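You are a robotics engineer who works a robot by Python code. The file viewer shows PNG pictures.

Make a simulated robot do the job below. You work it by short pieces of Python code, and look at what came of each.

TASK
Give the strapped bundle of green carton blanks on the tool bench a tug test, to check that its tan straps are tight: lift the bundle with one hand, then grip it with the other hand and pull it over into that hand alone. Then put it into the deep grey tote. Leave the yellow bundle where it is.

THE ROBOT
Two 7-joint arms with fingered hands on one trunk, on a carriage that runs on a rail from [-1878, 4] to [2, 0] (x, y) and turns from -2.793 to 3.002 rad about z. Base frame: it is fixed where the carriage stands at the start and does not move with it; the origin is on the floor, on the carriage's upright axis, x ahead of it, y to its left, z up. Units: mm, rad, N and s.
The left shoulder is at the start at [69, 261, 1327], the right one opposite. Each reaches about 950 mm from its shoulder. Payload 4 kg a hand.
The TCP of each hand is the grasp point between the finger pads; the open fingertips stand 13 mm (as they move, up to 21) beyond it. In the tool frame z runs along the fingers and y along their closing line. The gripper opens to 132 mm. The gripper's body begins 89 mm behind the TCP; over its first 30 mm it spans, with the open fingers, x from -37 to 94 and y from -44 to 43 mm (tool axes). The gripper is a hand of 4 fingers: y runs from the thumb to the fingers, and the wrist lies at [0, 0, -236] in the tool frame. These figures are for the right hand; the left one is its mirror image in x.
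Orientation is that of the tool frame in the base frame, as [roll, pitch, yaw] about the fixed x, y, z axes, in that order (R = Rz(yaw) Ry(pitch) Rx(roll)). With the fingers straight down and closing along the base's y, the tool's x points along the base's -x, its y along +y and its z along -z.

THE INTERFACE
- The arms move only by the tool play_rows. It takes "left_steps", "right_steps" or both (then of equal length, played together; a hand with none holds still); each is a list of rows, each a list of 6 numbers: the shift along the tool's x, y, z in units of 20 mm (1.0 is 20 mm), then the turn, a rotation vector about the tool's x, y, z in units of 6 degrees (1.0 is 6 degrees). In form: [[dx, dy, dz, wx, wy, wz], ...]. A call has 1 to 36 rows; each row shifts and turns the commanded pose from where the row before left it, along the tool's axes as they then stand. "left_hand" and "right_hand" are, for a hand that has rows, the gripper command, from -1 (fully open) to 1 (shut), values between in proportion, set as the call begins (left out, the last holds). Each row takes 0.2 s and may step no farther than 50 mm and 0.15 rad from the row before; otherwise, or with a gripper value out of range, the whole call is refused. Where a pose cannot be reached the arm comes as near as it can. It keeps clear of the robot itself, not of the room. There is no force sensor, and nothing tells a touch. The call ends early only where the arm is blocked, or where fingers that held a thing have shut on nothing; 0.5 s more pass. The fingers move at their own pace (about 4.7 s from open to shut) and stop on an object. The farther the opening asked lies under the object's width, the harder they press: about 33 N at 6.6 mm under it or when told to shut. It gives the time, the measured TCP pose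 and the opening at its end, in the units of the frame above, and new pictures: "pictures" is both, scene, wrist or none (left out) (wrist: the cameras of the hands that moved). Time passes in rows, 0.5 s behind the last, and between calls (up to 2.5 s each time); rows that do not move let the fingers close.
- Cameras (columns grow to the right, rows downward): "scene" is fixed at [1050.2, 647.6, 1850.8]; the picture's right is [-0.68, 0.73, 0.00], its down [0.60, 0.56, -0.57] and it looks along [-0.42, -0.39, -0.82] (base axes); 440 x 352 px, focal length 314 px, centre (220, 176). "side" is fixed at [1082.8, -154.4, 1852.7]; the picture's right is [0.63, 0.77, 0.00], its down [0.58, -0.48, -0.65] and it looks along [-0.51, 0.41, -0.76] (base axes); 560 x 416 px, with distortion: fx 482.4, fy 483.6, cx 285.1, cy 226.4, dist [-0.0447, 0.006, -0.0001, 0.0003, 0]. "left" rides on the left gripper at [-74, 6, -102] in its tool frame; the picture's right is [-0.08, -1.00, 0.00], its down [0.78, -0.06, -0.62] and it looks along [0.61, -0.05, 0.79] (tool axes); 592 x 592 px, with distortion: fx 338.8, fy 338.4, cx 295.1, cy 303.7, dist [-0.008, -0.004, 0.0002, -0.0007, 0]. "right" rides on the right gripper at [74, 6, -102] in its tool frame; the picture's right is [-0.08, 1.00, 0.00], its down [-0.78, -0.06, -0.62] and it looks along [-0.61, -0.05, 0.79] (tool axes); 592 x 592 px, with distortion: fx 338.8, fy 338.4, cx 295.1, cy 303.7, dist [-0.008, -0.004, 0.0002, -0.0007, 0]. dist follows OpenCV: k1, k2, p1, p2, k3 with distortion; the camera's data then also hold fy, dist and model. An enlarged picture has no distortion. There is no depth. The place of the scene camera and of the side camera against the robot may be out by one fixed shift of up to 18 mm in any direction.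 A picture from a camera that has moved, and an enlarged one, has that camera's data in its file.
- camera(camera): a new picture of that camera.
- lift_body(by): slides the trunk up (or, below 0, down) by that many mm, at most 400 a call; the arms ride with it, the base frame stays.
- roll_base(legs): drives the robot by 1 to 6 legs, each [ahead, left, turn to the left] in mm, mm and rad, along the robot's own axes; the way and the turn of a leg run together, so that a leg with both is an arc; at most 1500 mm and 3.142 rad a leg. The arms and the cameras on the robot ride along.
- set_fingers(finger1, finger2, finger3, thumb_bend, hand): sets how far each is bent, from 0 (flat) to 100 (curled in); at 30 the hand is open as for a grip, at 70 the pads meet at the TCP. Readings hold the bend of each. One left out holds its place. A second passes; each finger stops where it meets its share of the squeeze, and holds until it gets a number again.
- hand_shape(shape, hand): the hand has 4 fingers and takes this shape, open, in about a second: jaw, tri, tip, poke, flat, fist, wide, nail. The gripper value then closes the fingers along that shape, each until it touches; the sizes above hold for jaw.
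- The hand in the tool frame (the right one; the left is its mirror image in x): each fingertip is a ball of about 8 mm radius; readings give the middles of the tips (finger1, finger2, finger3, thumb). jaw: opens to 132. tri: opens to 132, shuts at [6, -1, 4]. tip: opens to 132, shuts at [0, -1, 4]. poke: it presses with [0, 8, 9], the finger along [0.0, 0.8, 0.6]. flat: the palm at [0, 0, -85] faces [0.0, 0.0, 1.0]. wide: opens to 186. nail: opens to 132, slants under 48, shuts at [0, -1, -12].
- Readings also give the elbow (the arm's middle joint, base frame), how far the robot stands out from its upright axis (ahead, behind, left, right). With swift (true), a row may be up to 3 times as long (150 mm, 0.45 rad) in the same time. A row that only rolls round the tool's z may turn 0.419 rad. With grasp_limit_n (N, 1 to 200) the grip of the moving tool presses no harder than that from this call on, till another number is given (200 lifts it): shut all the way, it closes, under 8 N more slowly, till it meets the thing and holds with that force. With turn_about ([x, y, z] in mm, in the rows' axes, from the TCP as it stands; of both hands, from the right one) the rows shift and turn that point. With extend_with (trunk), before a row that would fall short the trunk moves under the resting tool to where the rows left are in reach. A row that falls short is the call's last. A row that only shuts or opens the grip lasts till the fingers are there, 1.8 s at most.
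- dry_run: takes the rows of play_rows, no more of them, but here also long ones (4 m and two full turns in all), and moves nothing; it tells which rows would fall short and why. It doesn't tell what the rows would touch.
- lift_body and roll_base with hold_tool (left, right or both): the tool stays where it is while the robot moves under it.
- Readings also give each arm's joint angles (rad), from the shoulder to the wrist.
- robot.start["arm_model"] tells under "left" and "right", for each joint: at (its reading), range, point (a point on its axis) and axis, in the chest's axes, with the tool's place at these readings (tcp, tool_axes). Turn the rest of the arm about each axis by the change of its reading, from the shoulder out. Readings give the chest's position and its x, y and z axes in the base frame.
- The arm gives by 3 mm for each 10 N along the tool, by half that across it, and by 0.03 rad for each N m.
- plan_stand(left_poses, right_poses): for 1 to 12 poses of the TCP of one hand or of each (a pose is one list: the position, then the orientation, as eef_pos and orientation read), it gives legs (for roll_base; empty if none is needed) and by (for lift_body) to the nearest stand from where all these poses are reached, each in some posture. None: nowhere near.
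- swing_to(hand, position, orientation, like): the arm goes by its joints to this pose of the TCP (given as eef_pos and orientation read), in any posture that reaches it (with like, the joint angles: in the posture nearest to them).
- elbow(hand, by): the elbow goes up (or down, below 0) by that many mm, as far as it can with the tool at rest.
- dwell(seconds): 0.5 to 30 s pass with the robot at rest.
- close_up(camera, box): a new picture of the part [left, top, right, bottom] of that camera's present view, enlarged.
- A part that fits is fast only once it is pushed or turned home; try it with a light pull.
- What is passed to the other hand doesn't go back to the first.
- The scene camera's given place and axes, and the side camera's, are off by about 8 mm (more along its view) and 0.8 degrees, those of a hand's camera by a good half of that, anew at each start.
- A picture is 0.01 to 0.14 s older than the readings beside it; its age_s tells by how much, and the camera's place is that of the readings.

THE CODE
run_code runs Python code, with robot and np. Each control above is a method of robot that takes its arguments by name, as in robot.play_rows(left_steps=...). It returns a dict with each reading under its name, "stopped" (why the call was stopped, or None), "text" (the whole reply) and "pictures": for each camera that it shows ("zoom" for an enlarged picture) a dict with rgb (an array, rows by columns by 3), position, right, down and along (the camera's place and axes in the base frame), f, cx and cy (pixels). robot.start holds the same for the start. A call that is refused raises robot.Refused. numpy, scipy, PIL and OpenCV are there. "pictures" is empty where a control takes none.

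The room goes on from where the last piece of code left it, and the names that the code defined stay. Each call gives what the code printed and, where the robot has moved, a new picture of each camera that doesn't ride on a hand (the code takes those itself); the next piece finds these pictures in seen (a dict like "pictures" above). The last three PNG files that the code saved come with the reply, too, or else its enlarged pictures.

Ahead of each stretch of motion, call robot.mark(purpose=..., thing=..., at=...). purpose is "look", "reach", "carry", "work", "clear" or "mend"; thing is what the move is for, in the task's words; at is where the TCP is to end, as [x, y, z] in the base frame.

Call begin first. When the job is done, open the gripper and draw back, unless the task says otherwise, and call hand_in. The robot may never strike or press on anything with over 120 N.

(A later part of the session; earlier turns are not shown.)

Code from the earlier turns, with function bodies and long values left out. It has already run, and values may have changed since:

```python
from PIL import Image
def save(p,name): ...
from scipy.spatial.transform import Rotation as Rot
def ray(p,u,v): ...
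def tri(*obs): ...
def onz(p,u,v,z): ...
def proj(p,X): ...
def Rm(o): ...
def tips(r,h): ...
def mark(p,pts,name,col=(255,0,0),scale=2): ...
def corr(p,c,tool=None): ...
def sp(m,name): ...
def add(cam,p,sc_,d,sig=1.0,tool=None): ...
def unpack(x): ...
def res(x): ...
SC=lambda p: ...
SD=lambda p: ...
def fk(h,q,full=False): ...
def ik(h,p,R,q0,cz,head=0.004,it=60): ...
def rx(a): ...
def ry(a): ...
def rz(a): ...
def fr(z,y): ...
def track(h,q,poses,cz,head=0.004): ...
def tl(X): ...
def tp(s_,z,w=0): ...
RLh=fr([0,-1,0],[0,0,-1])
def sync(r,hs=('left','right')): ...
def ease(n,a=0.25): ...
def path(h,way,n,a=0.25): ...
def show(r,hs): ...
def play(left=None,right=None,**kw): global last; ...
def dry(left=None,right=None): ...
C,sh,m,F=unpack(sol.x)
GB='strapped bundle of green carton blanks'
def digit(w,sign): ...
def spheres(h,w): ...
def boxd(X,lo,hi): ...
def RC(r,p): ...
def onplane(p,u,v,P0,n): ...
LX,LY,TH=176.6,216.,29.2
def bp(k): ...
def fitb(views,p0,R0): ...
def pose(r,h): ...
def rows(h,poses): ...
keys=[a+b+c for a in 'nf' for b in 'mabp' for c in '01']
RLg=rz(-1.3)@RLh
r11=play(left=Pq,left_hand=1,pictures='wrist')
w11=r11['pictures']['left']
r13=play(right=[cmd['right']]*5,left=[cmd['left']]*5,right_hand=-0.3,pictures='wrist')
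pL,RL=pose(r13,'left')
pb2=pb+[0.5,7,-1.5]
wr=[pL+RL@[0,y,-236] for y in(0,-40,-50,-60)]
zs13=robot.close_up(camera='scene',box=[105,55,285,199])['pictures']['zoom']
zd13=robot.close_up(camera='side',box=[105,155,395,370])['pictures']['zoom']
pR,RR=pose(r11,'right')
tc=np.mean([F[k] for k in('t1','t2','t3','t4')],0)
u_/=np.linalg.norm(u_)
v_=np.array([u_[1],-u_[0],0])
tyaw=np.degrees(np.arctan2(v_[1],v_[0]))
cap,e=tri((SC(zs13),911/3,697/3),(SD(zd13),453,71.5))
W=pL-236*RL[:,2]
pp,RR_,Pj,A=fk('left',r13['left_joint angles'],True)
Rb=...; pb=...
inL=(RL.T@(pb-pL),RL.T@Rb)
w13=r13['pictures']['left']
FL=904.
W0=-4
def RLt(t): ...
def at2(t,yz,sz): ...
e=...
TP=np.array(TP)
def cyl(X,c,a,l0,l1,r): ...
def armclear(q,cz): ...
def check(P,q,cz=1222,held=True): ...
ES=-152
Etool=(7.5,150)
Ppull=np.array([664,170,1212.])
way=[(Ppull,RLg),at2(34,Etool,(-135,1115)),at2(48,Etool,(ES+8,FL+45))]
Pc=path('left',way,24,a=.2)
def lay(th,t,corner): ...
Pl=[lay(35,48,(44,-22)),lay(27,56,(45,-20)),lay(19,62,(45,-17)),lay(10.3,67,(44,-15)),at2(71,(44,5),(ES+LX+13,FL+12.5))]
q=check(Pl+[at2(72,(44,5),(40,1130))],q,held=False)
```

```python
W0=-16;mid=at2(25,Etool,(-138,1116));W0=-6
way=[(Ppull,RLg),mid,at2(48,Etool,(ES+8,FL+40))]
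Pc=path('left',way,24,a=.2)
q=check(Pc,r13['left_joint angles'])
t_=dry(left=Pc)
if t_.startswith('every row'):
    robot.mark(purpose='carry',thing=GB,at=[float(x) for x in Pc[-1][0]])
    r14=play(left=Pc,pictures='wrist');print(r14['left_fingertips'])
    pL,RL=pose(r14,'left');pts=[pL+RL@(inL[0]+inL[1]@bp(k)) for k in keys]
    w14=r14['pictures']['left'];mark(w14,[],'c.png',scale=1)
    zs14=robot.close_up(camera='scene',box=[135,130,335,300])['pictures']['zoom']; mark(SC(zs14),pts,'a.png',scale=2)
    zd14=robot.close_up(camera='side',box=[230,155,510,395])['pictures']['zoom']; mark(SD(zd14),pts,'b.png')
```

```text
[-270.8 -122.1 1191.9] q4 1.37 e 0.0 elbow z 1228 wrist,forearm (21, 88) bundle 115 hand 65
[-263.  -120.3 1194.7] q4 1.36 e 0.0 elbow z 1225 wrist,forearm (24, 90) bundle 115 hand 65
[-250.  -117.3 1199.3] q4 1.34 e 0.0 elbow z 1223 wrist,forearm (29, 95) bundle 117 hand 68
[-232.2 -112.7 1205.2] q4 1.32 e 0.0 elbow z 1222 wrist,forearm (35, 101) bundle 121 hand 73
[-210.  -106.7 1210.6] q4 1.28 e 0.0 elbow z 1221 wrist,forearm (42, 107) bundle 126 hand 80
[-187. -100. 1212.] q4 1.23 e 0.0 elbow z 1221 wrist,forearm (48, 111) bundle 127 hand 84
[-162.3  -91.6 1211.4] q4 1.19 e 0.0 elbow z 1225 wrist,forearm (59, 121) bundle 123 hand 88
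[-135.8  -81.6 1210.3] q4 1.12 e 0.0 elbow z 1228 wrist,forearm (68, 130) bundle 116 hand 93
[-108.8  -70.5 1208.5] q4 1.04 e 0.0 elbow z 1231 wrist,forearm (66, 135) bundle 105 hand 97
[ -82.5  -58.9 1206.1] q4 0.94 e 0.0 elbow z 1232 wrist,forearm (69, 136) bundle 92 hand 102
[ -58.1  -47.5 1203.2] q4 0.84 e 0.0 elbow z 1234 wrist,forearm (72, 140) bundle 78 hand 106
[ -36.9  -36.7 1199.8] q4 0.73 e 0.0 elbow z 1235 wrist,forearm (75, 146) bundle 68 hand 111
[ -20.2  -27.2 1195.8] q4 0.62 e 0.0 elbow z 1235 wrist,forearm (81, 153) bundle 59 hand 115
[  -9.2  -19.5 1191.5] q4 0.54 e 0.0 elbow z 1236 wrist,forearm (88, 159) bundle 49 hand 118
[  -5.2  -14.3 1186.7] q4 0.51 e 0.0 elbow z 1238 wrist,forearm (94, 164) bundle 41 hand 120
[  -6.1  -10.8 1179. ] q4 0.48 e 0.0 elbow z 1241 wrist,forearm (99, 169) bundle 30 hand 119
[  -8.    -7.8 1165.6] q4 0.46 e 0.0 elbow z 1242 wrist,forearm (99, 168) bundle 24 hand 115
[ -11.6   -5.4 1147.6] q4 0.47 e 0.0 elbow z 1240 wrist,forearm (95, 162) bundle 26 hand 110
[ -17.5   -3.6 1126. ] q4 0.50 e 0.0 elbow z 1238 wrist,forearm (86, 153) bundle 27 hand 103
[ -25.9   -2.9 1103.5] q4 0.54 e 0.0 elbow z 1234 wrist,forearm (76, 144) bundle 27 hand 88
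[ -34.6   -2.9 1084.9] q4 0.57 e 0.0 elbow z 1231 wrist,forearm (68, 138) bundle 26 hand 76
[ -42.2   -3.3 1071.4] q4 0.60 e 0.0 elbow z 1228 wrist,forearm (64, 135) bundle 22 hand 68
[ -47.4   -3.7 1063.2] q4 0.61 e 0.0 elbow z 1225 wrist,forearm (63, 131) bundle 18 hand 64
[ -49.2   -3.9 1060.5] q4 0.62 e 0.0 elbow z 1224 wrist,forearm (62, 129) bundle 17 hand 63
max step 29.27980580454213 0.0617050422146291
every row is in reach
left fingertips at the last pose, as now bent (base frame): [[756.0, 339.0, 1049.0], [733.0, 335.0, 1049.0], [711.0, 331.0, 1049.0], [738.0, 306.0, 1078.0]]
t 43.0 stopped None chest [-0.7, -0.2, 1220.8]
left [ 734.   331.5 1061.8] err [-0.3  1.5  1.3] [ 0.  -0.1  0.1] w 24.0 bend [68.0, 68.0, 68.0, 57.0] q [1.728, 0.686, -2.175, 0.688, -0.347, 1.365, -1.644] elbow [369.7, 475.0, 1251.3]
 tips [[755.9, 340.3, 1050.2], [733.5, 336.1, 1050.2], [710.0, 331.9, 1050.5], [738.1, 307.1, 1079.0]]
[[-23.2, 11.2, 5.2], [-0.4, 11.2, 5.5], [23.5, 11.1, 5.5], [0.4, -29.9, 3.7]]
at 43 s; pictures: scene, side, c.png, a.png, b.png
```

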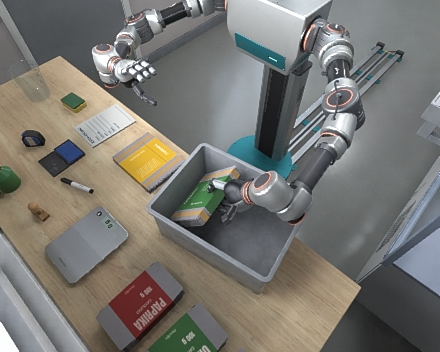

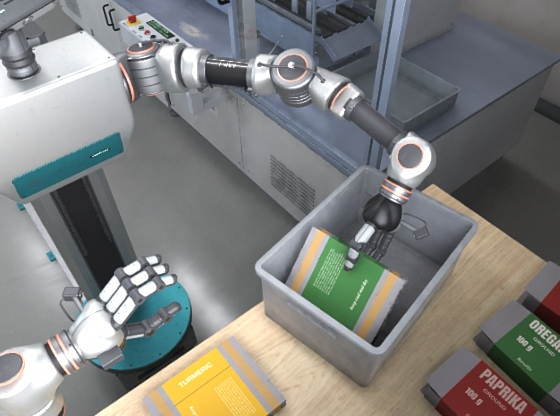

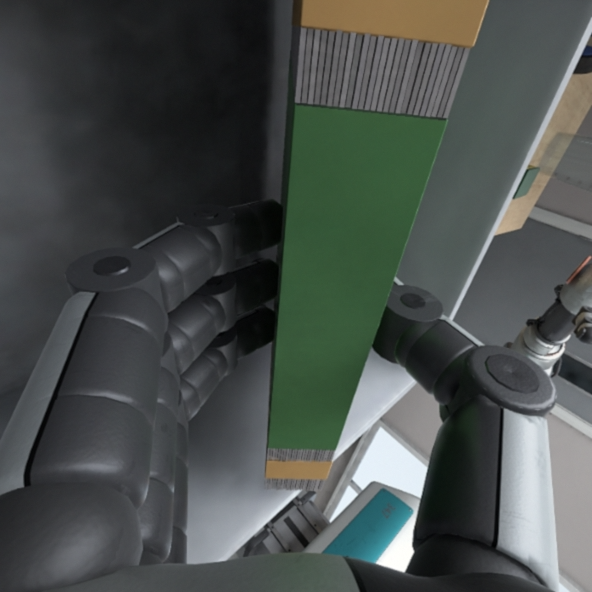

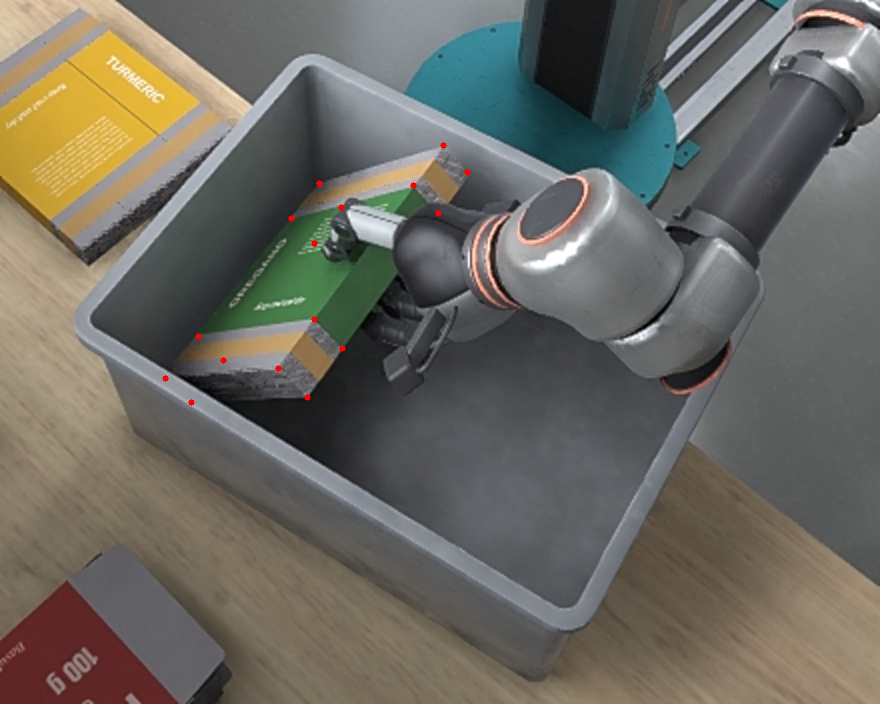

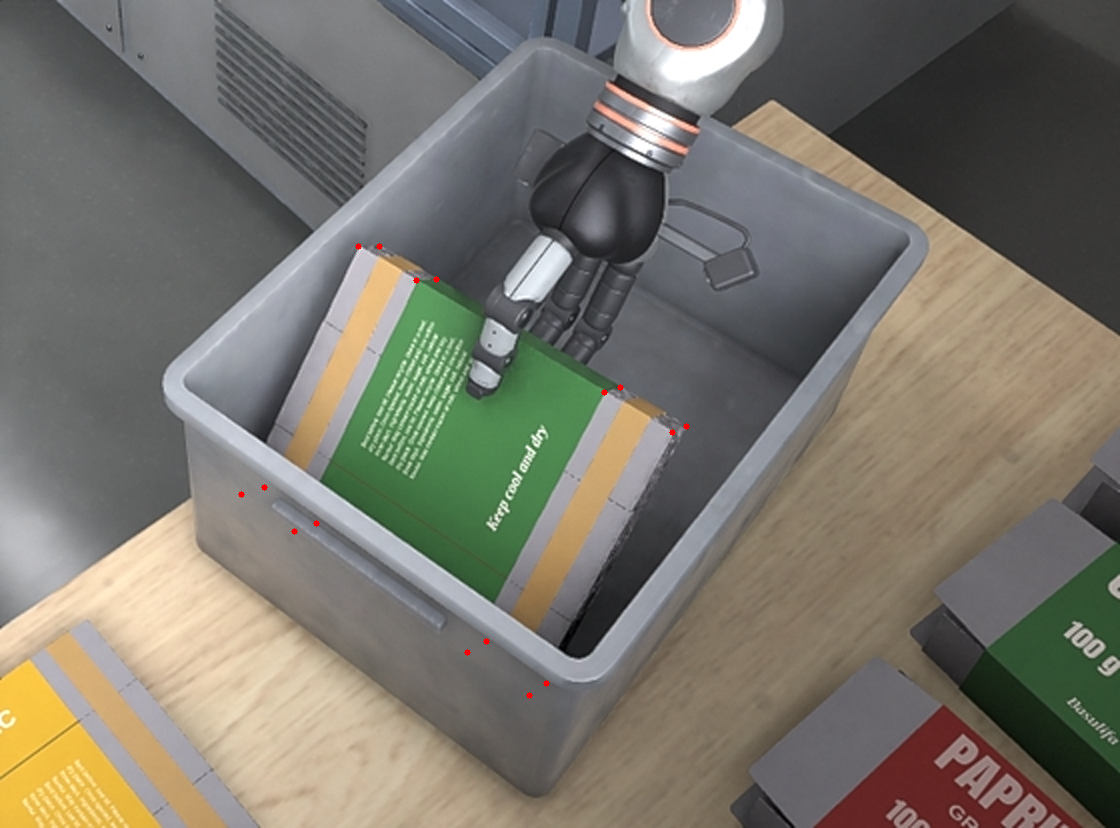

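```python
Ptd=at2(48,Etool,(ES,FL-2.5))
Pl=[lay(35,48,(44,-22)),lay(27,56,(45,-20)),lay(19,62,(45,-17)),lay(10.3,67,(44,-15)),at2(71,(44,5),(ES+LX+13,FL+12.5))]
q=check([Ptd]+Pl,r14['left_joint angles'],held=False)
robot.mark(purpose='carry',thing=GB,at=[float(x) for x in Ptd[0]])
r15=play(left=path('left',[Ptd],6,a=.4),pictures='wrist');print(r15['left_fingertips'])
pL,RL=pose(r15,'left');print('E',tl(pL+RL@[0,*Etool]),armclear(r15['left_joint angles'],r15['chest position'][2]))
w15=r15['pictures']['left'];mark(w15,[],'c.png',scale=1)
zl=robot.close_up(camera='left',box=[200,0,400,200])['pictures']['zoom'];im=(255*(np.asarray(zl['rgb'])/255.)**0.55).astype(np.uint8);Image.fromarray(im).save('a.png')
```

```text
[ -57.2   -3.9 1018. ] q4 0.67 e 0.0 elbow z 1224 wrist,forearm (34, 102) bundle  hand 45
[ -54.8   -6.3 1018.4] q4 0.68 e 0.0 elbow z 1221 wrist,forearm (33, 101) bundle  hand 48
[-43.1  -6.3 992.8] q4 0.67 e 0.0 elbow z 1222 wrist,forearm (38, 97) bundle  hand 47
[-32.7  -6.2 967.6] q4 0.66 e 0.0 elbow z 1217 wrist,forearm (38, 86) bundle  hand 46
[-24.6  -6.2 939. ] q4 0.64 e 0.0 elbow z 1208 wrist,forearm (36, 69) bundle  hand 45
[ -2.4  -5.9 935.6] q4 0.62 e 0.0 elbow z 1209 wrist,forearm (28, 69) bundle  hand 45
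t 44.5 stopped None chest [-0.9, -0.2, 1220.9]
left [ 734.1  323.4 1020.4] err [-1.6  1.3  2.4] [-0.1 -0.  -0.1] w 23.9 bend [68.0, 68.0, 68.0, 57.0] q [1.655, 0.682, -2.15, 0.702, -0.349, 1.304, -1.672] elbow [375.9, 479.1, 1227.8]
 tips [[756.0, 332.1, 1008.8], [733.6, 328.0, 1008.8], [710.1, 323.9, 1009.1], [738.1, 299.1, 1037.7]]
[[-23.2, 11.2, 5.2], [-0.4, 11.2, 5.5], [23.5, 11.1, 5.5], [0.4, -29.9, 3.7]]
E [-150.7   -7.6  904.2] (31, 101)
at 45 s; pictures: scene, side, c.png, a.png
```

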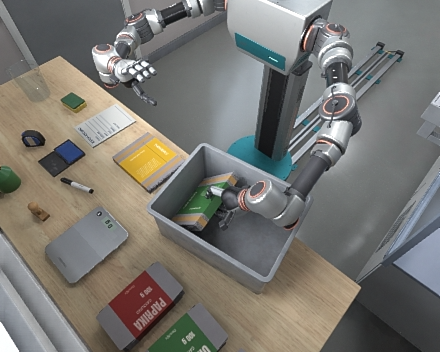

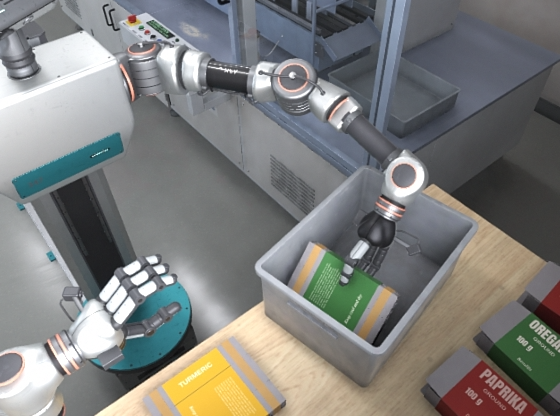

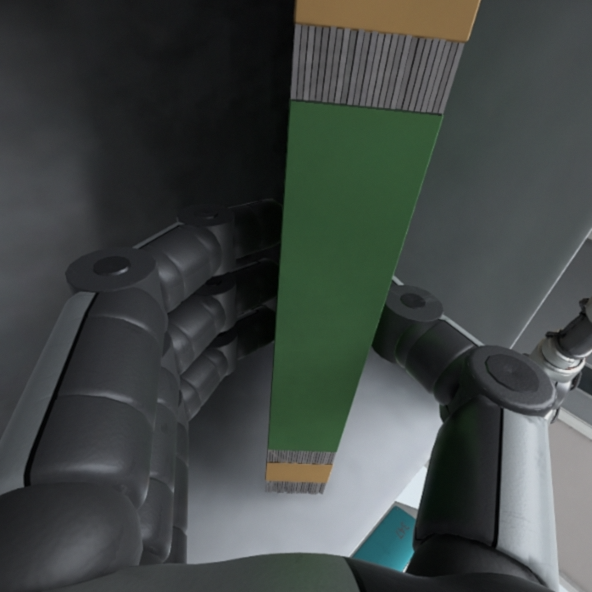

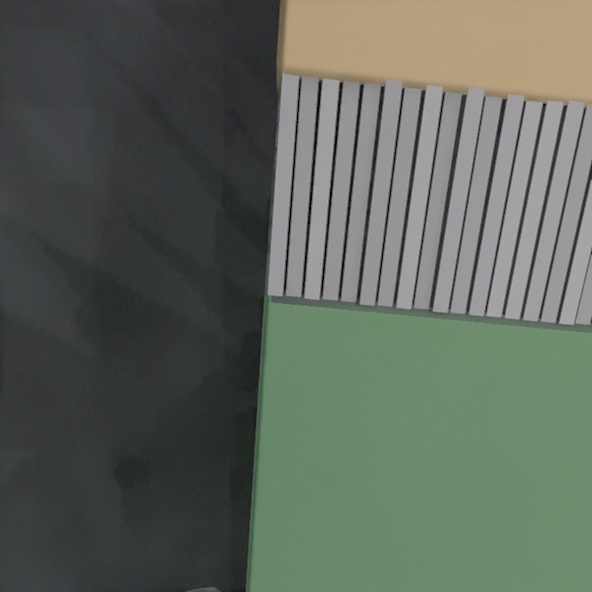

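```python
robot.mark(purpose='carry',thing=GB,at=[float(x) for x in Ptd[0]])
r16=robot.set_fingers(finger1=49,finger2=49,finger3=49,thumb_bend=30,hand='left');show(r16,('left',));print(r16['left_fingertips'])
w16=robot.camera(camera='left')['pictures']['left']
def bright(p,g=.6): q=dict(p);q['rgb']=(255*(np.asarray(p['rgb'])/255.)**g).astype(np.uint8);return q
mark(bright(w16),list(tips(r16,'left')),'a.png',scale=2)
zs16=robot.close_up(camera='scene',box=[150,150,270,246])['pictures']['zoom']; mark(SC(bright(zs16,.8)),[],'b.png',scale=2)
```

```text
t 45.8 stopped None chest [-0.9, -0.3, 1220.8]
left [ 734.2  323.5 1020.3] err [-1.5  1.4  2.3] [-0.4 -0.1  0. ] w 94.6 bend [43.0, 43.0, 43.0, 54.0] q [1.653, 0.684, -2.147, 0.703, -0.346, 1.302, -1.677] elbow [371.9, 473.3, 1226.5]
 tips [[750.3, 361.9, 981.7], [727.3, 358.4, 981.1], [705.1, 353.9, 981.7], [742.7, 278.4, 1051.9]]
[[-22.9, 51.8, 4.7], [0.4, 52.7, 4.9], [23.0, 52.0, 5.1], [-0.3, -55.2, 7.6]]
at 46 s; pictures: scene, side, a.png, b.png
```

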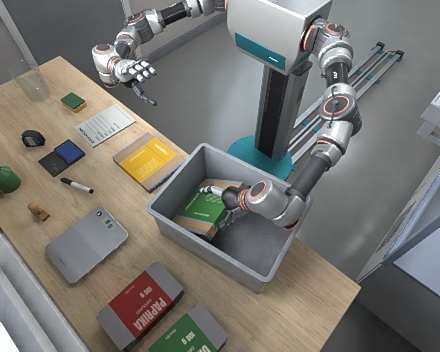

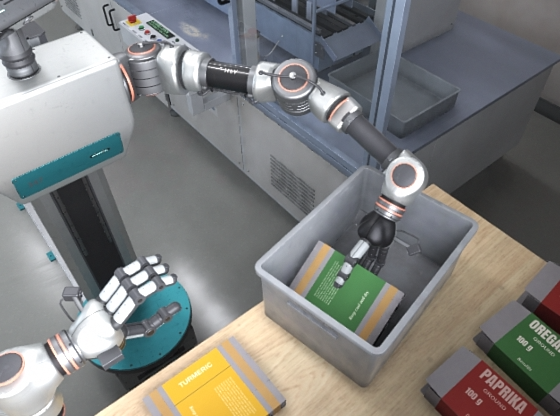

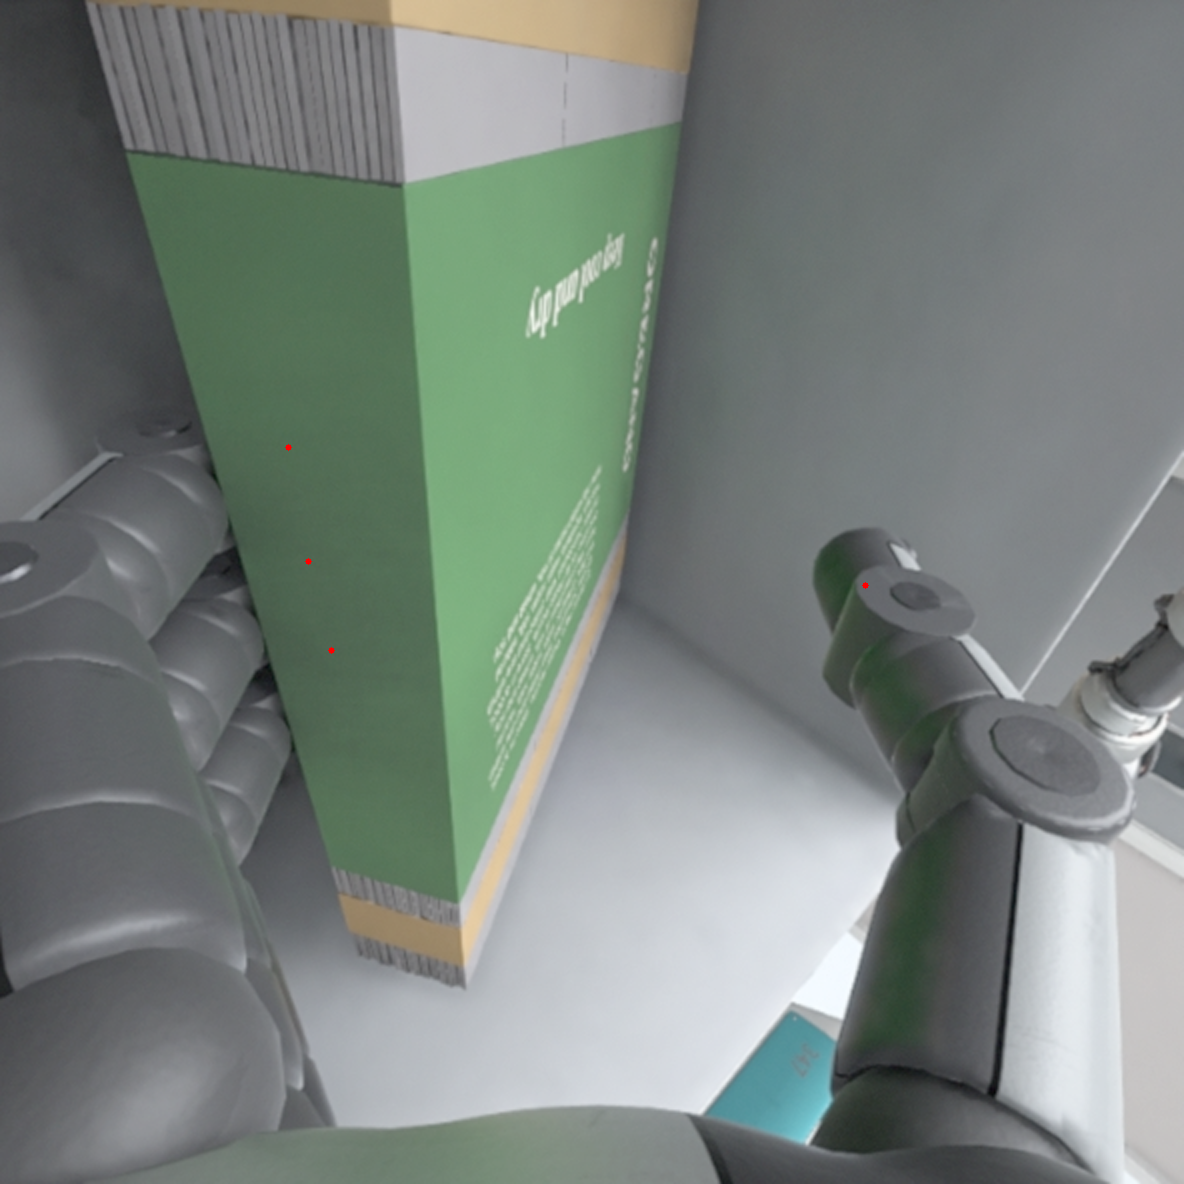

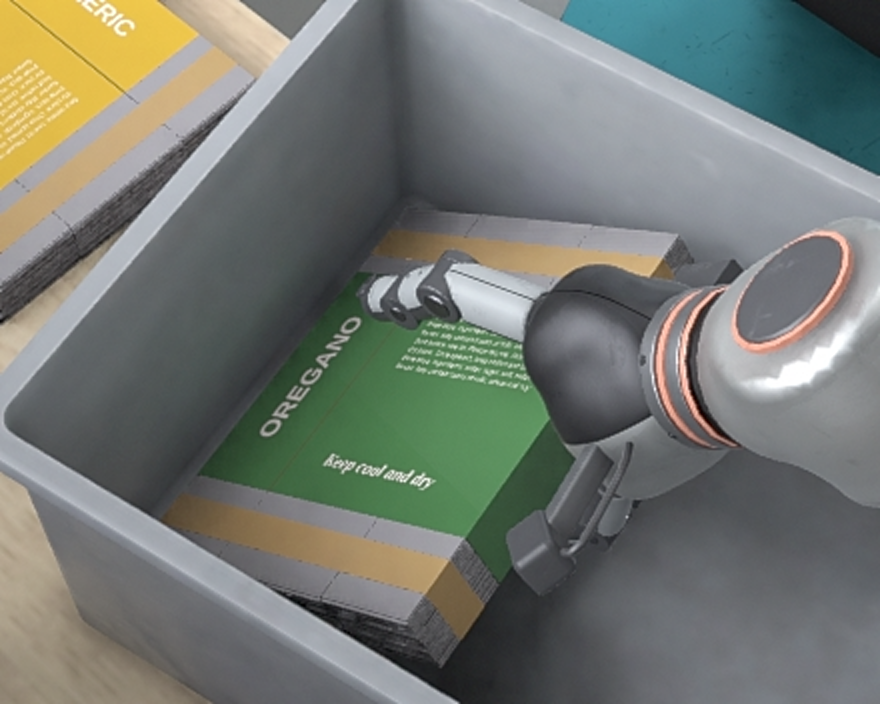

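```python
w17=robot.camera(camera='left')['pictures']['left'];mark(bright(w17),list(tips(r16,'left')),'a.png',scale=2)
pL,RL=pose(r16,'left')
pb,Rb=fitb([(w16,2,2,dict(fa1=(127,150),fa0=(405,184),fb1=(334,868),fb0=(458,902),na0=(681,121),fp0=(466,988))),(SC(zs16),2,1.5,dict(na0=(198,474),fa0=(463,537),fm0=(414,621),fm1=(441,665),fp0=(678,233),np0=(407,208)))],pL+RL@inL[0],RL@inL[1])
for k in('nm1','np1','fm1','fp1'): X=pb+Rb@bp(k);print(k,tl(X),(RL.T@(X-pL)).round(1))
print(robot.dry_run(left_steps=[[0]*6])['text'])
```

```text
res [ 0.2  1.1 -0.5  1.3  0.2 -0.1  0.7  0.9  0.8 -0.4  0.4  0.8 -0.9  0.9 -0.2  1.5 -3.8  1.5 -1.   1.9  0.4  1.8  0.2  1.3]
nm1 [-153.1  104.1  906. ] [-111.2    5.2  148.7]
np1 [-152.6 -111.9  905.6] [104.7   5.9 151.5]
fm1 [  -5.   104.3 1002.1] [-109.2   49.6  -22.2]
fp1 [  -4.4 -111.7 1001.8] [106.8  50.3 -19.4]
every row is in reach
left fingertips at the last pose, as now bent (base frame): [[752.0, 361.0, 979.0], [729.0, 357.0, 979.0], [706.0, 353.0, 980.0], [744.0, 277.0, 1049.0]]
at 46 s; pictures: scene, side, a.png
```

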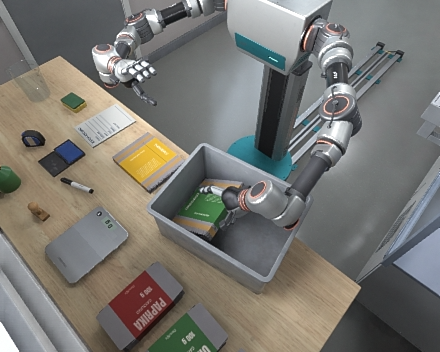

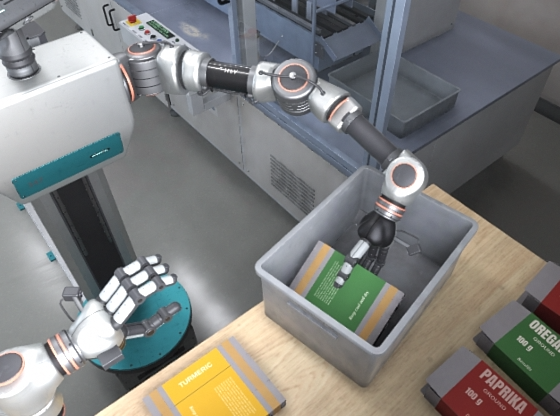

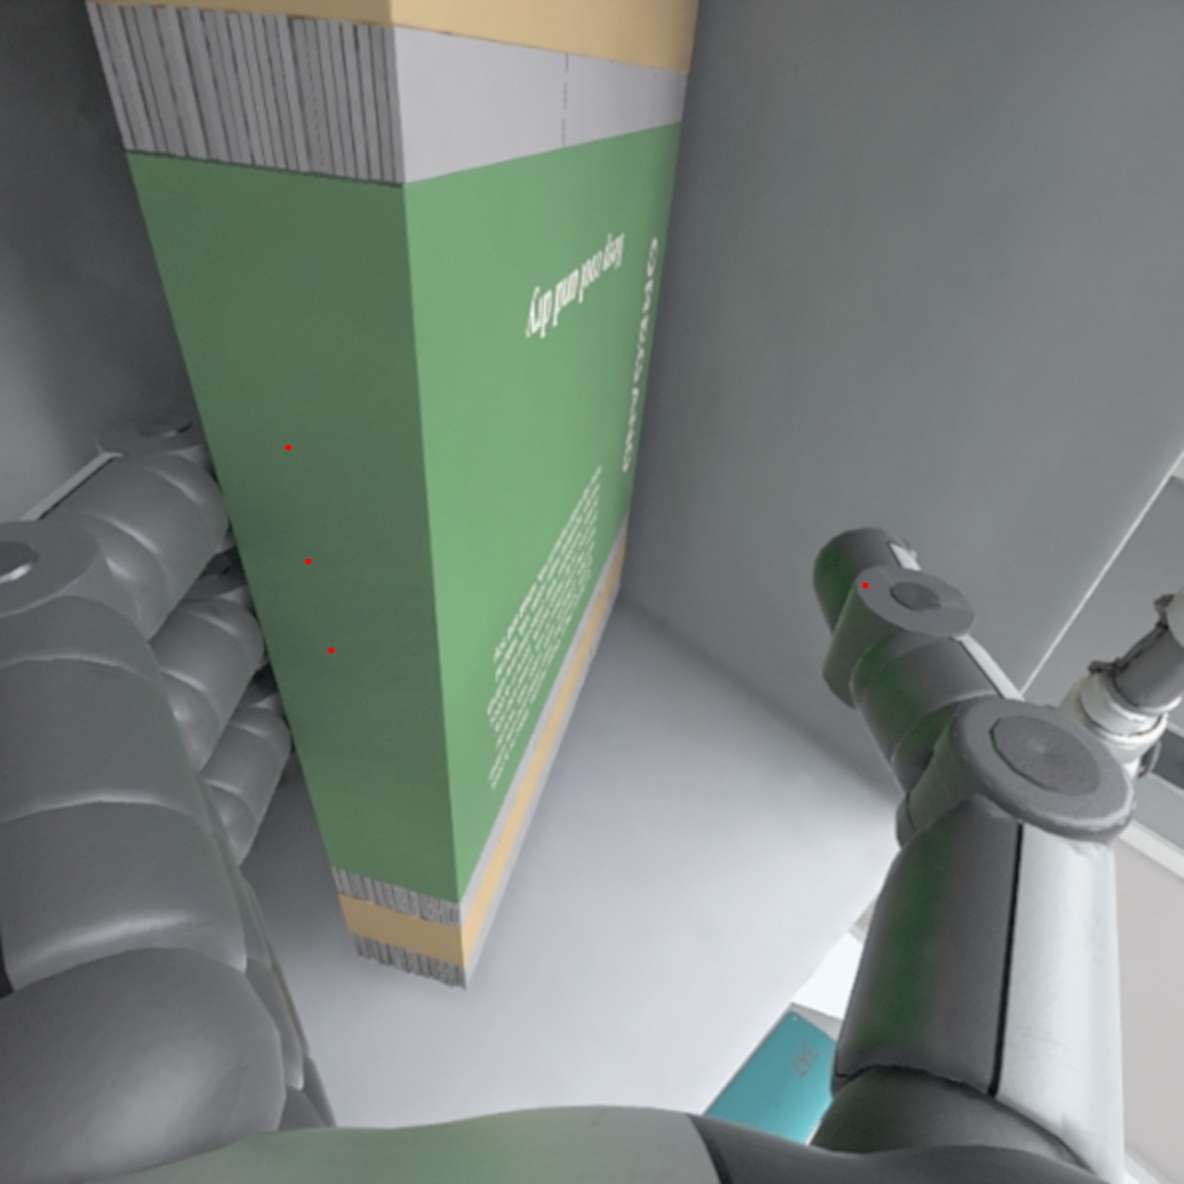

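```python
FL=904.3;ES=-154
way=[lay(25,54,(49,-19)),lay(17,59,(48.5,-17)),lay(10.4,62.5,(48,-15)),at2(67,(52,5),(ES+LX+15,FL+12.5))]
Pl=path('left',way,18,a=.2)
for p,R in Pl[::2]+Pl[-1:]: print('tip',tl(p+R@[0,52,5]),'thumb',tl(p+R@[0,-55,7.6]))
q=check(Pl[::2]+Pl[-1:],r16['left_joint angles'],held=False)
t_=dry(left=Pl)
if t_.startswith('every row') and armclear(q,1221)[0]>14:
    robot.mark(purpose='carry',thing=GB,at=[float(x) for x in Pl[-1][0]])
    r18=play(left=Pl,pictures='wrist');print(r18['left_fingertips'],armclear(r18['left_joint angles'],r18['chest position'][2]))
    w18=r18['pictures']['left'];mark(bright(w18),[],'a.png',scale=2)
    zs18=robot.close_up(camera='scene',box=[135,130,335,300])['pictures']['zoom']; mark(SC(zs18),[F[k] for k in('t1','t2','t3','t4')],'b.png',scale=2)
    zd18=robot.close_up(camera='side',box=[230,155,510,395])['pictures']['zoom']; mark(SD(zd18),[F[k] for k in('t1','t2','t3','t4')],'c.png')
```

```text
tip [-21.3  -4.1 978.8] thumb [-102.8   -4.1 1048.2]
tip [-16.9  -5.  973.4] thumb [-100.2   -5.  1040.6]
tip [ -9.5  -6.  963.5] thumb [ -95.9   -6.1 1026.6]
tip [ -2.6  -6.4 952.7] thumb [ -91.9   -6.4 1011.7]
tip [  3.7  -6.3 941.2] thumb [-88.2  -6.4 996.1]
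tip [  9.   -6.3 927.8] thumb [-85.2  -6.3 978.7]
tip [ 14.2  -6.3 916.6] thumb [-82.   -6.3 963.6]
tip [ 26.3  -6.1 916. ] thumb [-72.   -6.2 958.4]
tip [ 36.3  -6.  916.7] thumb [-63.1  -6.1 956.4]
tip [ 37.6  -6.  916.8] thumb [-61.9  -6.  956.2]
[ -56.8   -4.  1017.2] q4 0.67 e 0.0 elbow z 1223 wrist,forearm (34, 102) bundle  hand 45
[ -53.3   -4.9 1010.8] q4 0.67 e 0.0 elbow z 1219 wrist,forearm (33, 100) bundle  hand 46
[-47.7  -6.  999.2] q4 0.66 e 0.0 elbow z 1216 wrist,forearm (32, 95) bundle  hand 47
[-42.4  -6.3 986.5] q4 0.66 e 0.0 elbow z 1213 wrist,forearm (30, 89) bundle  hand 47
[-37.6  -6.3 973.1] q4 0.65 e 0.0 elbow z 1208 wrist,forearm (29, 82) bundle  hand 46
[-33.7  -6.2 958. ] q4 0.63 e 0.0 elbow z 1202 wrist,forearm (27, 73) bundle  hand 46
[-29.7  -6.2 945. ] q4 0.62 e 0.0 elbow z 1198 wrist,forearm (26, 65) bundle  hand 45
[-18.9  -6.1 942.3] q4 0.61 e 0.0 elbow z 1199 wrist,forearm (26, 66) bundle  hand 45
[ -9.6  -5.9 941.7] q4 0.60 e 0.0 elbow z 1199 wrist,forearm (23, 66) bundle  hand 45
[ -8.3  -5.9 941.7] q4 0.60 e 0.0 elbow z 1198 wrist,forearm (22, 66) bundle  hand 45
max step 8.530888035483766 0.024406975947398084
every row is in reach
left fingertips at the last pose, as now bent (base frame): [[739.0, 419.0, 916.0], [716.0, 415.0, 917.0], [694.0, 411.0, 917.0], [734.0, 317.0, 956.0]]
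t 50.4 stopped None chest [-1.2, -0.5, 1221.2]
left [725.  369.5 940.9] err [ 0.1 -0.4 -0.8] [-0.1  0.  -0.2] w 103.4 bend [51.0, 52.0, 50.0, 30.0] q [1.607, 0.649, -2.138, 0.646, -0.681, 1.278, -1.599] elbow [381.4, 466.6, 1214.1]
 tips [[740.9, 407.1, 920.5], [717.9, 403.2, 922.4], [695.9, 400.1, 920.7], [738.1, 297.9, 968.0]]
[[-22.4, 39.4, 5.0], [0.9, 38.9, 3.5], [23.1, 40.4, 5.1], [-0.2, -77.6, 3.7]] (18, 73)
at 50 s; pictures: scene, side, a.png, b.png, c.png
```

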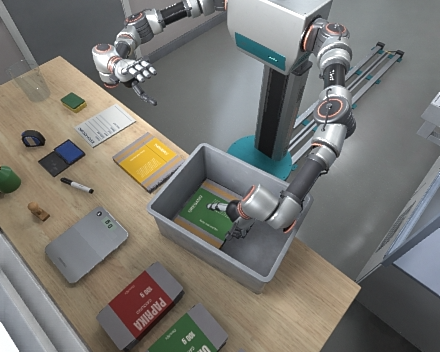

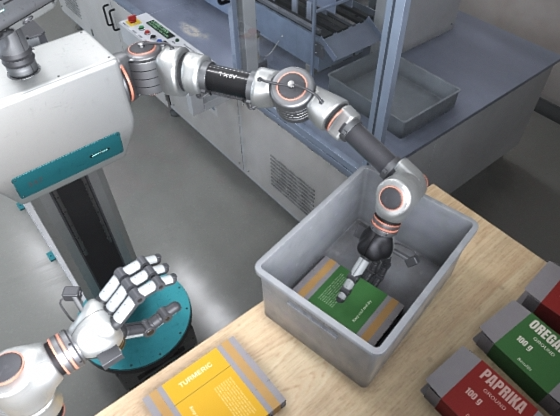

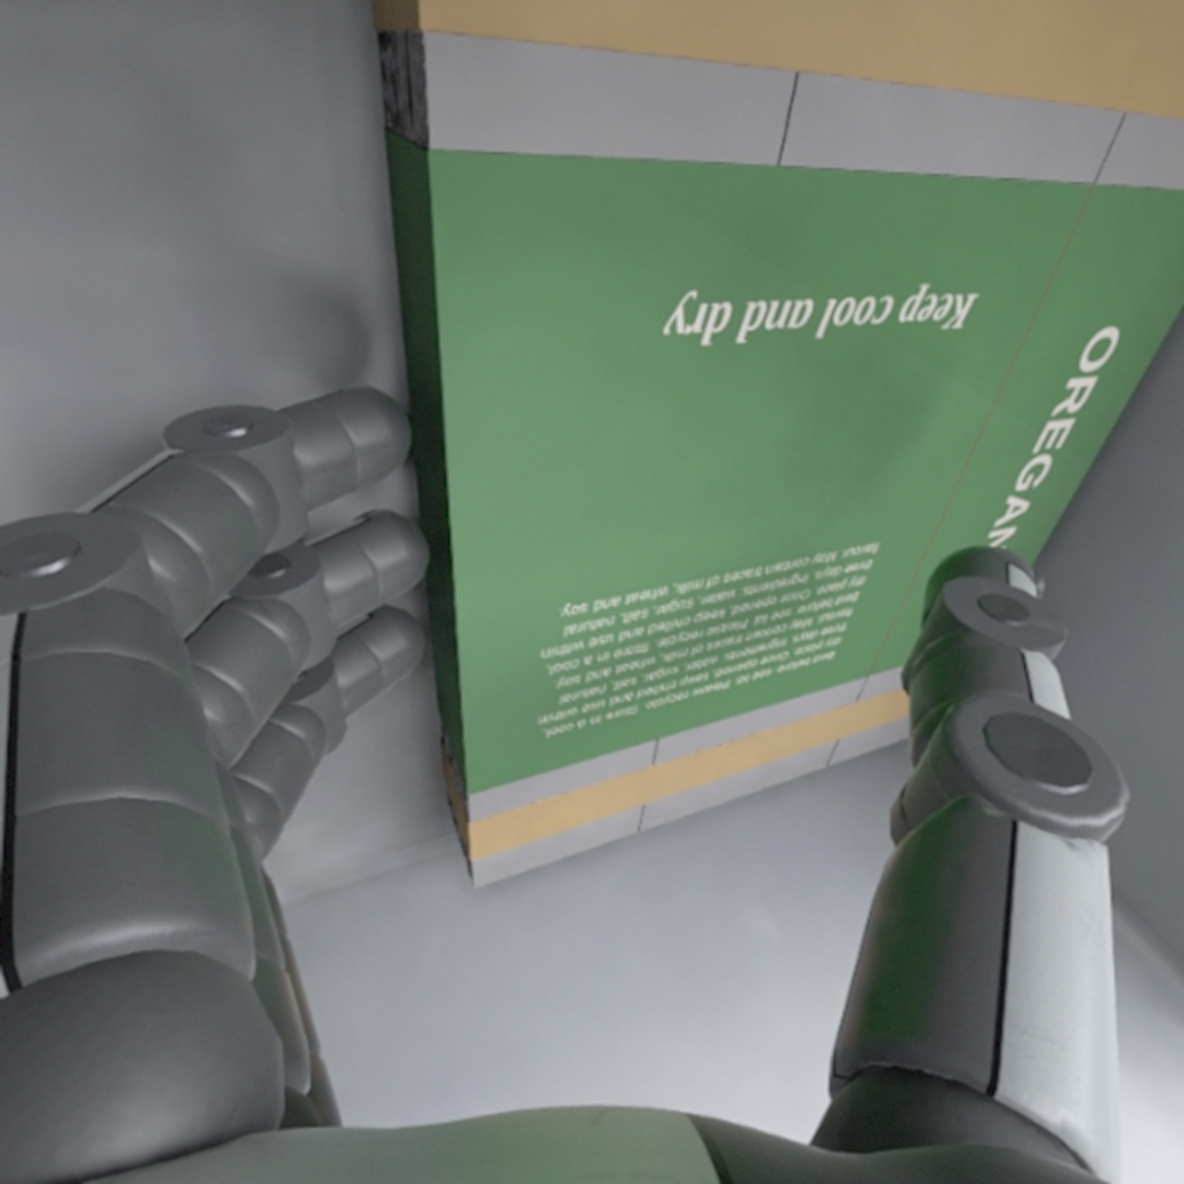

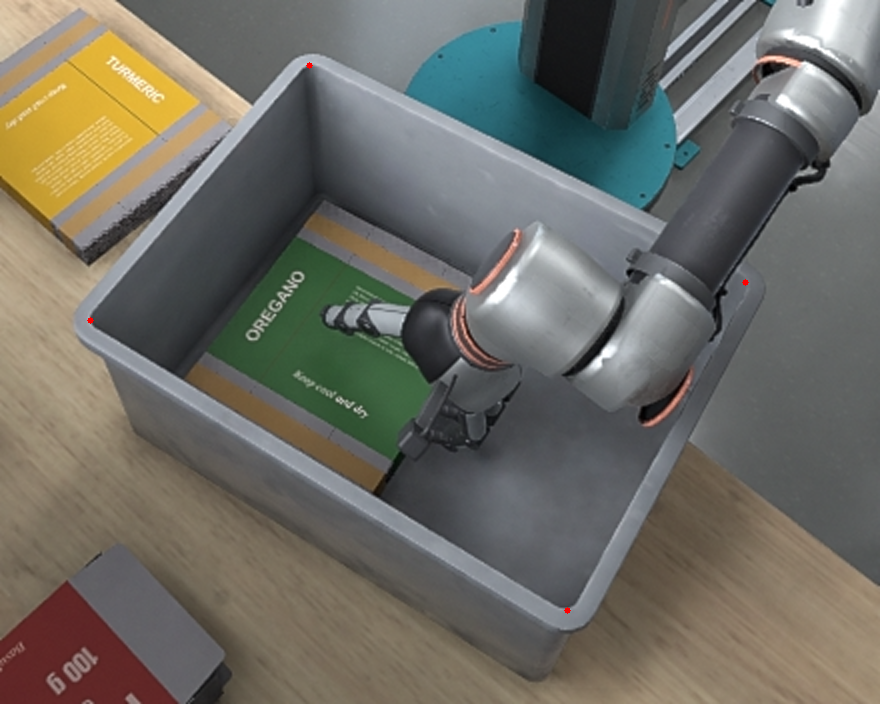

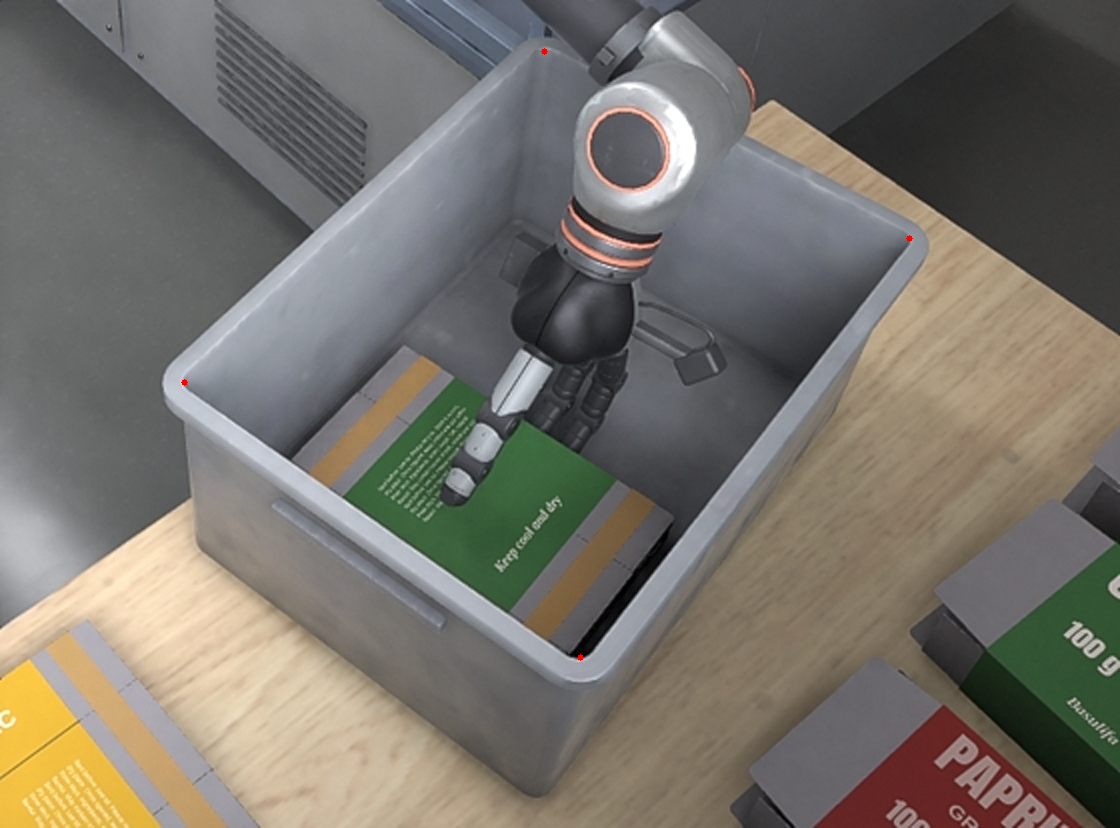

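```python
pb,Rb=fitb([(w18,2,2,dict(fa1=(386,129),fa0=(428,149),fb0=(468,795),fp0=(477,886))),(SD(zd18),2,1.5,dict(fp0=(403,346),fm0=(673,516),fa0=(616,479),fb0=(456,378))),(SC(zs18),2,1.5,dict(np0=(324,200),nb0=(296,236),na0=(207,352)))],tp(-75,920),rz(90+tyaw))
zz=[]
for k in('nm1','np1','fm1','fp1'): X=pb+Rb@bp(k);print(k,tl(X));zz.append(X[2])
print('tips',[tl(x) for x in tips(r18,'left')])
way=[at2(70,(39,5),(42,958)),(tp(15,1175,-70),RLt(72))]
Pw=path('left',way,11,a=.3)
q=check(Pw,r18['left_joint angles'],held=False)
t_=dry(left=Pw)
if t_.startswith('every row') and np.ptp(zz)<6:
    robot.mark(purpose='clear',thing=GB,at=[float(x) for x in Pw[-1][0]])
    r19=play(left=Pw,pictures='wrist');show(r19,('right',))
    mark(bright(r19['pictures']['left'],.8),[],'a.png',scale=1)
    Y=[sp(m,a+b+'1') for a in 'nf' for b in 'mp']
    zs19=robot.close_up(camera='scene',box=[100,120,330,304])['pictures']['zoom']; mark(SC(zs19),Y+[F[k] for k in('t1','t2','t3','t4')],'b.png',scale=2)
    zd19=robot.close_up(camera='side',box=[135,155,490,416])['pictures']['zoom']; mark(SD(zd19),Y+[F[k] for k in('t1','t2','t3','t4')],'c.png')
```

```text
res [ 0.2  0.2 -0.   0.9  0.4 -0.2 -0.3  0.1  1.4  0.   1.3  0.7  1.2  0.8  0.4  0.  -0.1  0.2 -0.1  0.1 -0.8  0.2]
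nm1 [-162.4  102.8  905. ]
np1 [-163.2 -113.2  906.7]
fm1 [ 14.2 102.1 904.1]
fp1 [  13.4 -113.9  905.8]
tips [array([ 25.4,  16.5, 920.5]), array([ 25.7,  -6.7, 922.4]), array([ 26.7, -29. , 920.7]), array([-81.5,  -5.9, 968. ])]
[ -6.   -5.7 945.9] q4 0.62 e 0.0 elbow z 1214 wrist,forearm (23, 76) bundle  hand 45
[  1.3  -5.2 958.4] q4 0.62 e 0.0 elbow z 1218 wrist,forearm (28, 85) bundle  hand 45
[  7.1  -6.4 979.9] q4 0.63 e 0.0 elbow z 1230 wrist,forearm (50, 103) bundle  hand 47
[   7.9  -10.8 1008.7] q4 0.67 e 0.0 elbow z 1244 wrist,forearm (78, 126) bundle  hand 55
[   9.   -17.4 1038.4] q4 0.71 e 0.0 elbow z 1258 wrist,forearm (108, 149) bundle  hand 74
[  10.3  -26.1 1068.6] q4 0.76 e 0.0 elbow z 1272 wrist,forearm (139, 173) bundle  hand 80
[  11.8  -36.8 1099.4] q4 0.80 e 0.0 elbow z 1286 wrist,forearm (171, 198) bundle  hand 71
[  13.2  -49.4 1130.6] q4 0.85 e 0.0 elbow z 1300 wrist,forearm (203, 223) bundle  hand 67
[  14.2  -60.4 1155.1] q4 0.88 e 0.0 elbow z 1311 wrist,forearm (228, 242) bundle  hand 73
[  14.8  -67.5 1170. ] q4 0.90 e 0.0 elbow z 1317 wrist,forearm (244, 254) bundle  hand 80
[  15.  -70. 1175.] q4 0.90 e 0.0 elbow z 1319 wrist,forearm (249, 258) bundle  hand 83
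max step 33.62924349363433 0.027284126356967146
every row is in reach
left fingertips at the last pose, as now bent (base frame): [[674.0, 421.0, 1158.0], [651.0, 416.0, 1159.0], [628.0, 413.0, 1158.0], [671.0, 308.0, 1195.0]]
t 53.1 stopped None chest [-1.1, -0.4, 1220.7]
left [ 656.7  382.1 1173. ] err [-0.9  0.9 -2. ] [-0.2  0.1  0.3] w 103.3 bend [51.0, 52.0, 50.0, 30.0] q [2.072, 0.792, -2.105, 0.932, -0.888, 1.585, -1.311] elbow [325.6, 507.4, 1343.0]
 tips [[671.9, 421.4, 1155.6], [649.0, 417.2, 1157.6], [627.0, 414.0, 1155.9], [670.9, 308.6, 1193.6]]
t 53.1 stopped None chest [-1.1, -0.4, 1220.7]
right [ 655.1  -25.8 1216. ] err [ 0.1 -0.8  1. ] [ 0.1 -0.  -0.3] w 87.1 bend [44.0, 44.0, 44.0, 44.0] q [1.269, 0.588, -1.243, 1.311, -0.347, 0.899, 1.676] elbow [381.4, -444.7, 1134.5]
 tips [[631.8, -19.3, 1266.3], [654.9, -19.9, 1267.0], [678.2, -19.7, 1265.8], [654.9, -21.2, 1163.1]]
at 53 s; pictures: scene, side, a.png, b.png, c.png
```

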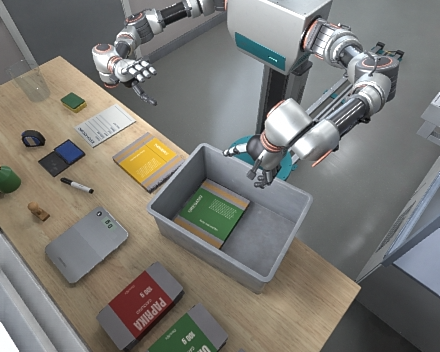

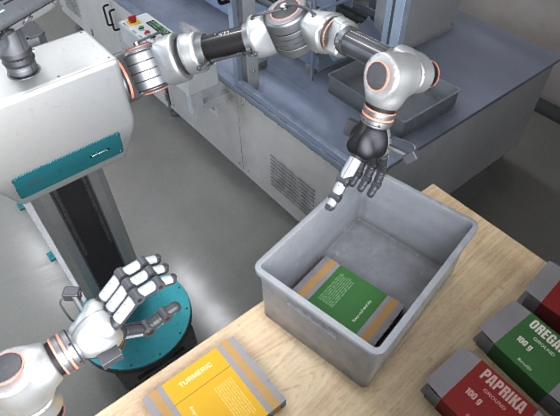

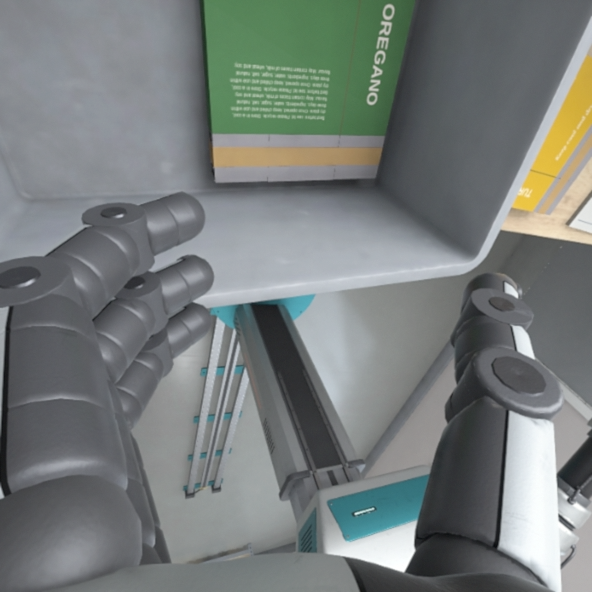

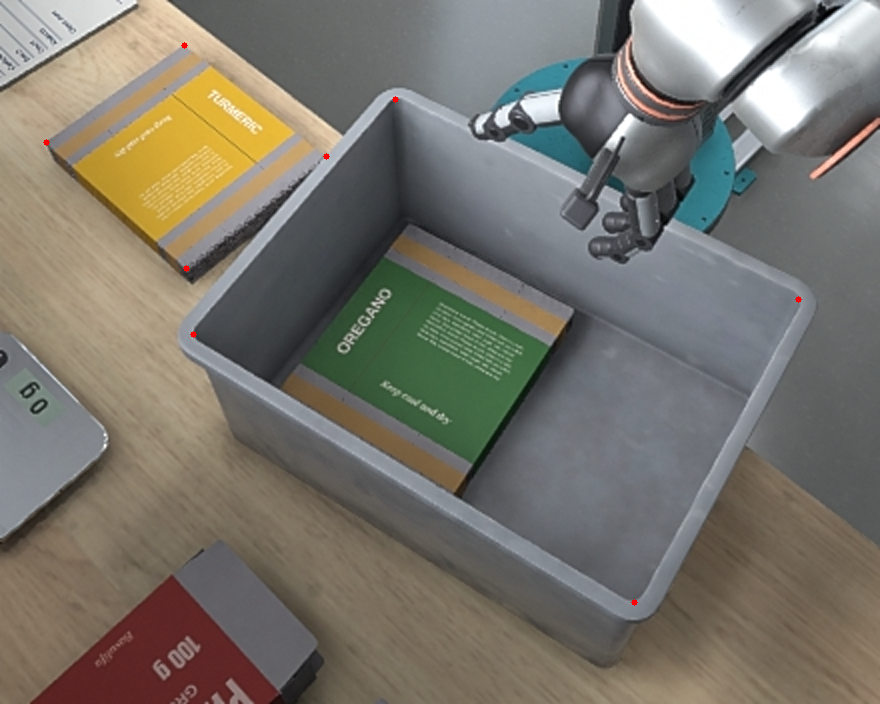

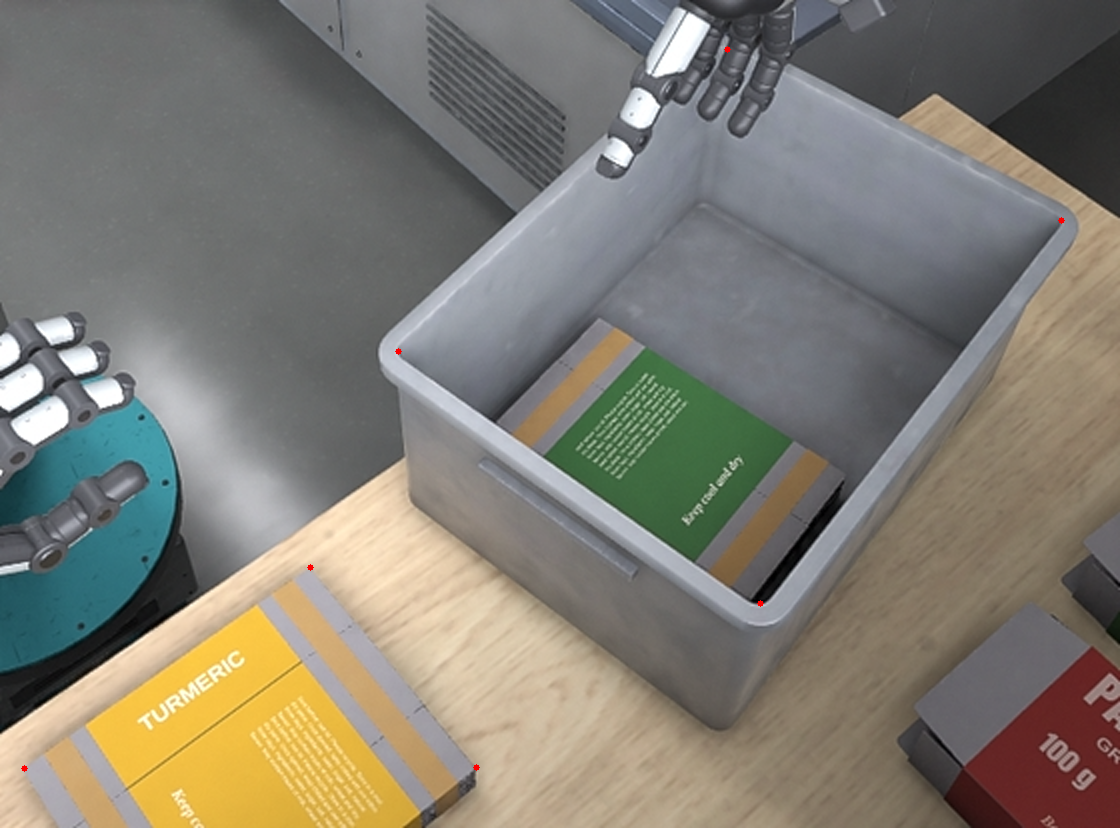

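Request:
hand_in()

```text
Handed in.
```

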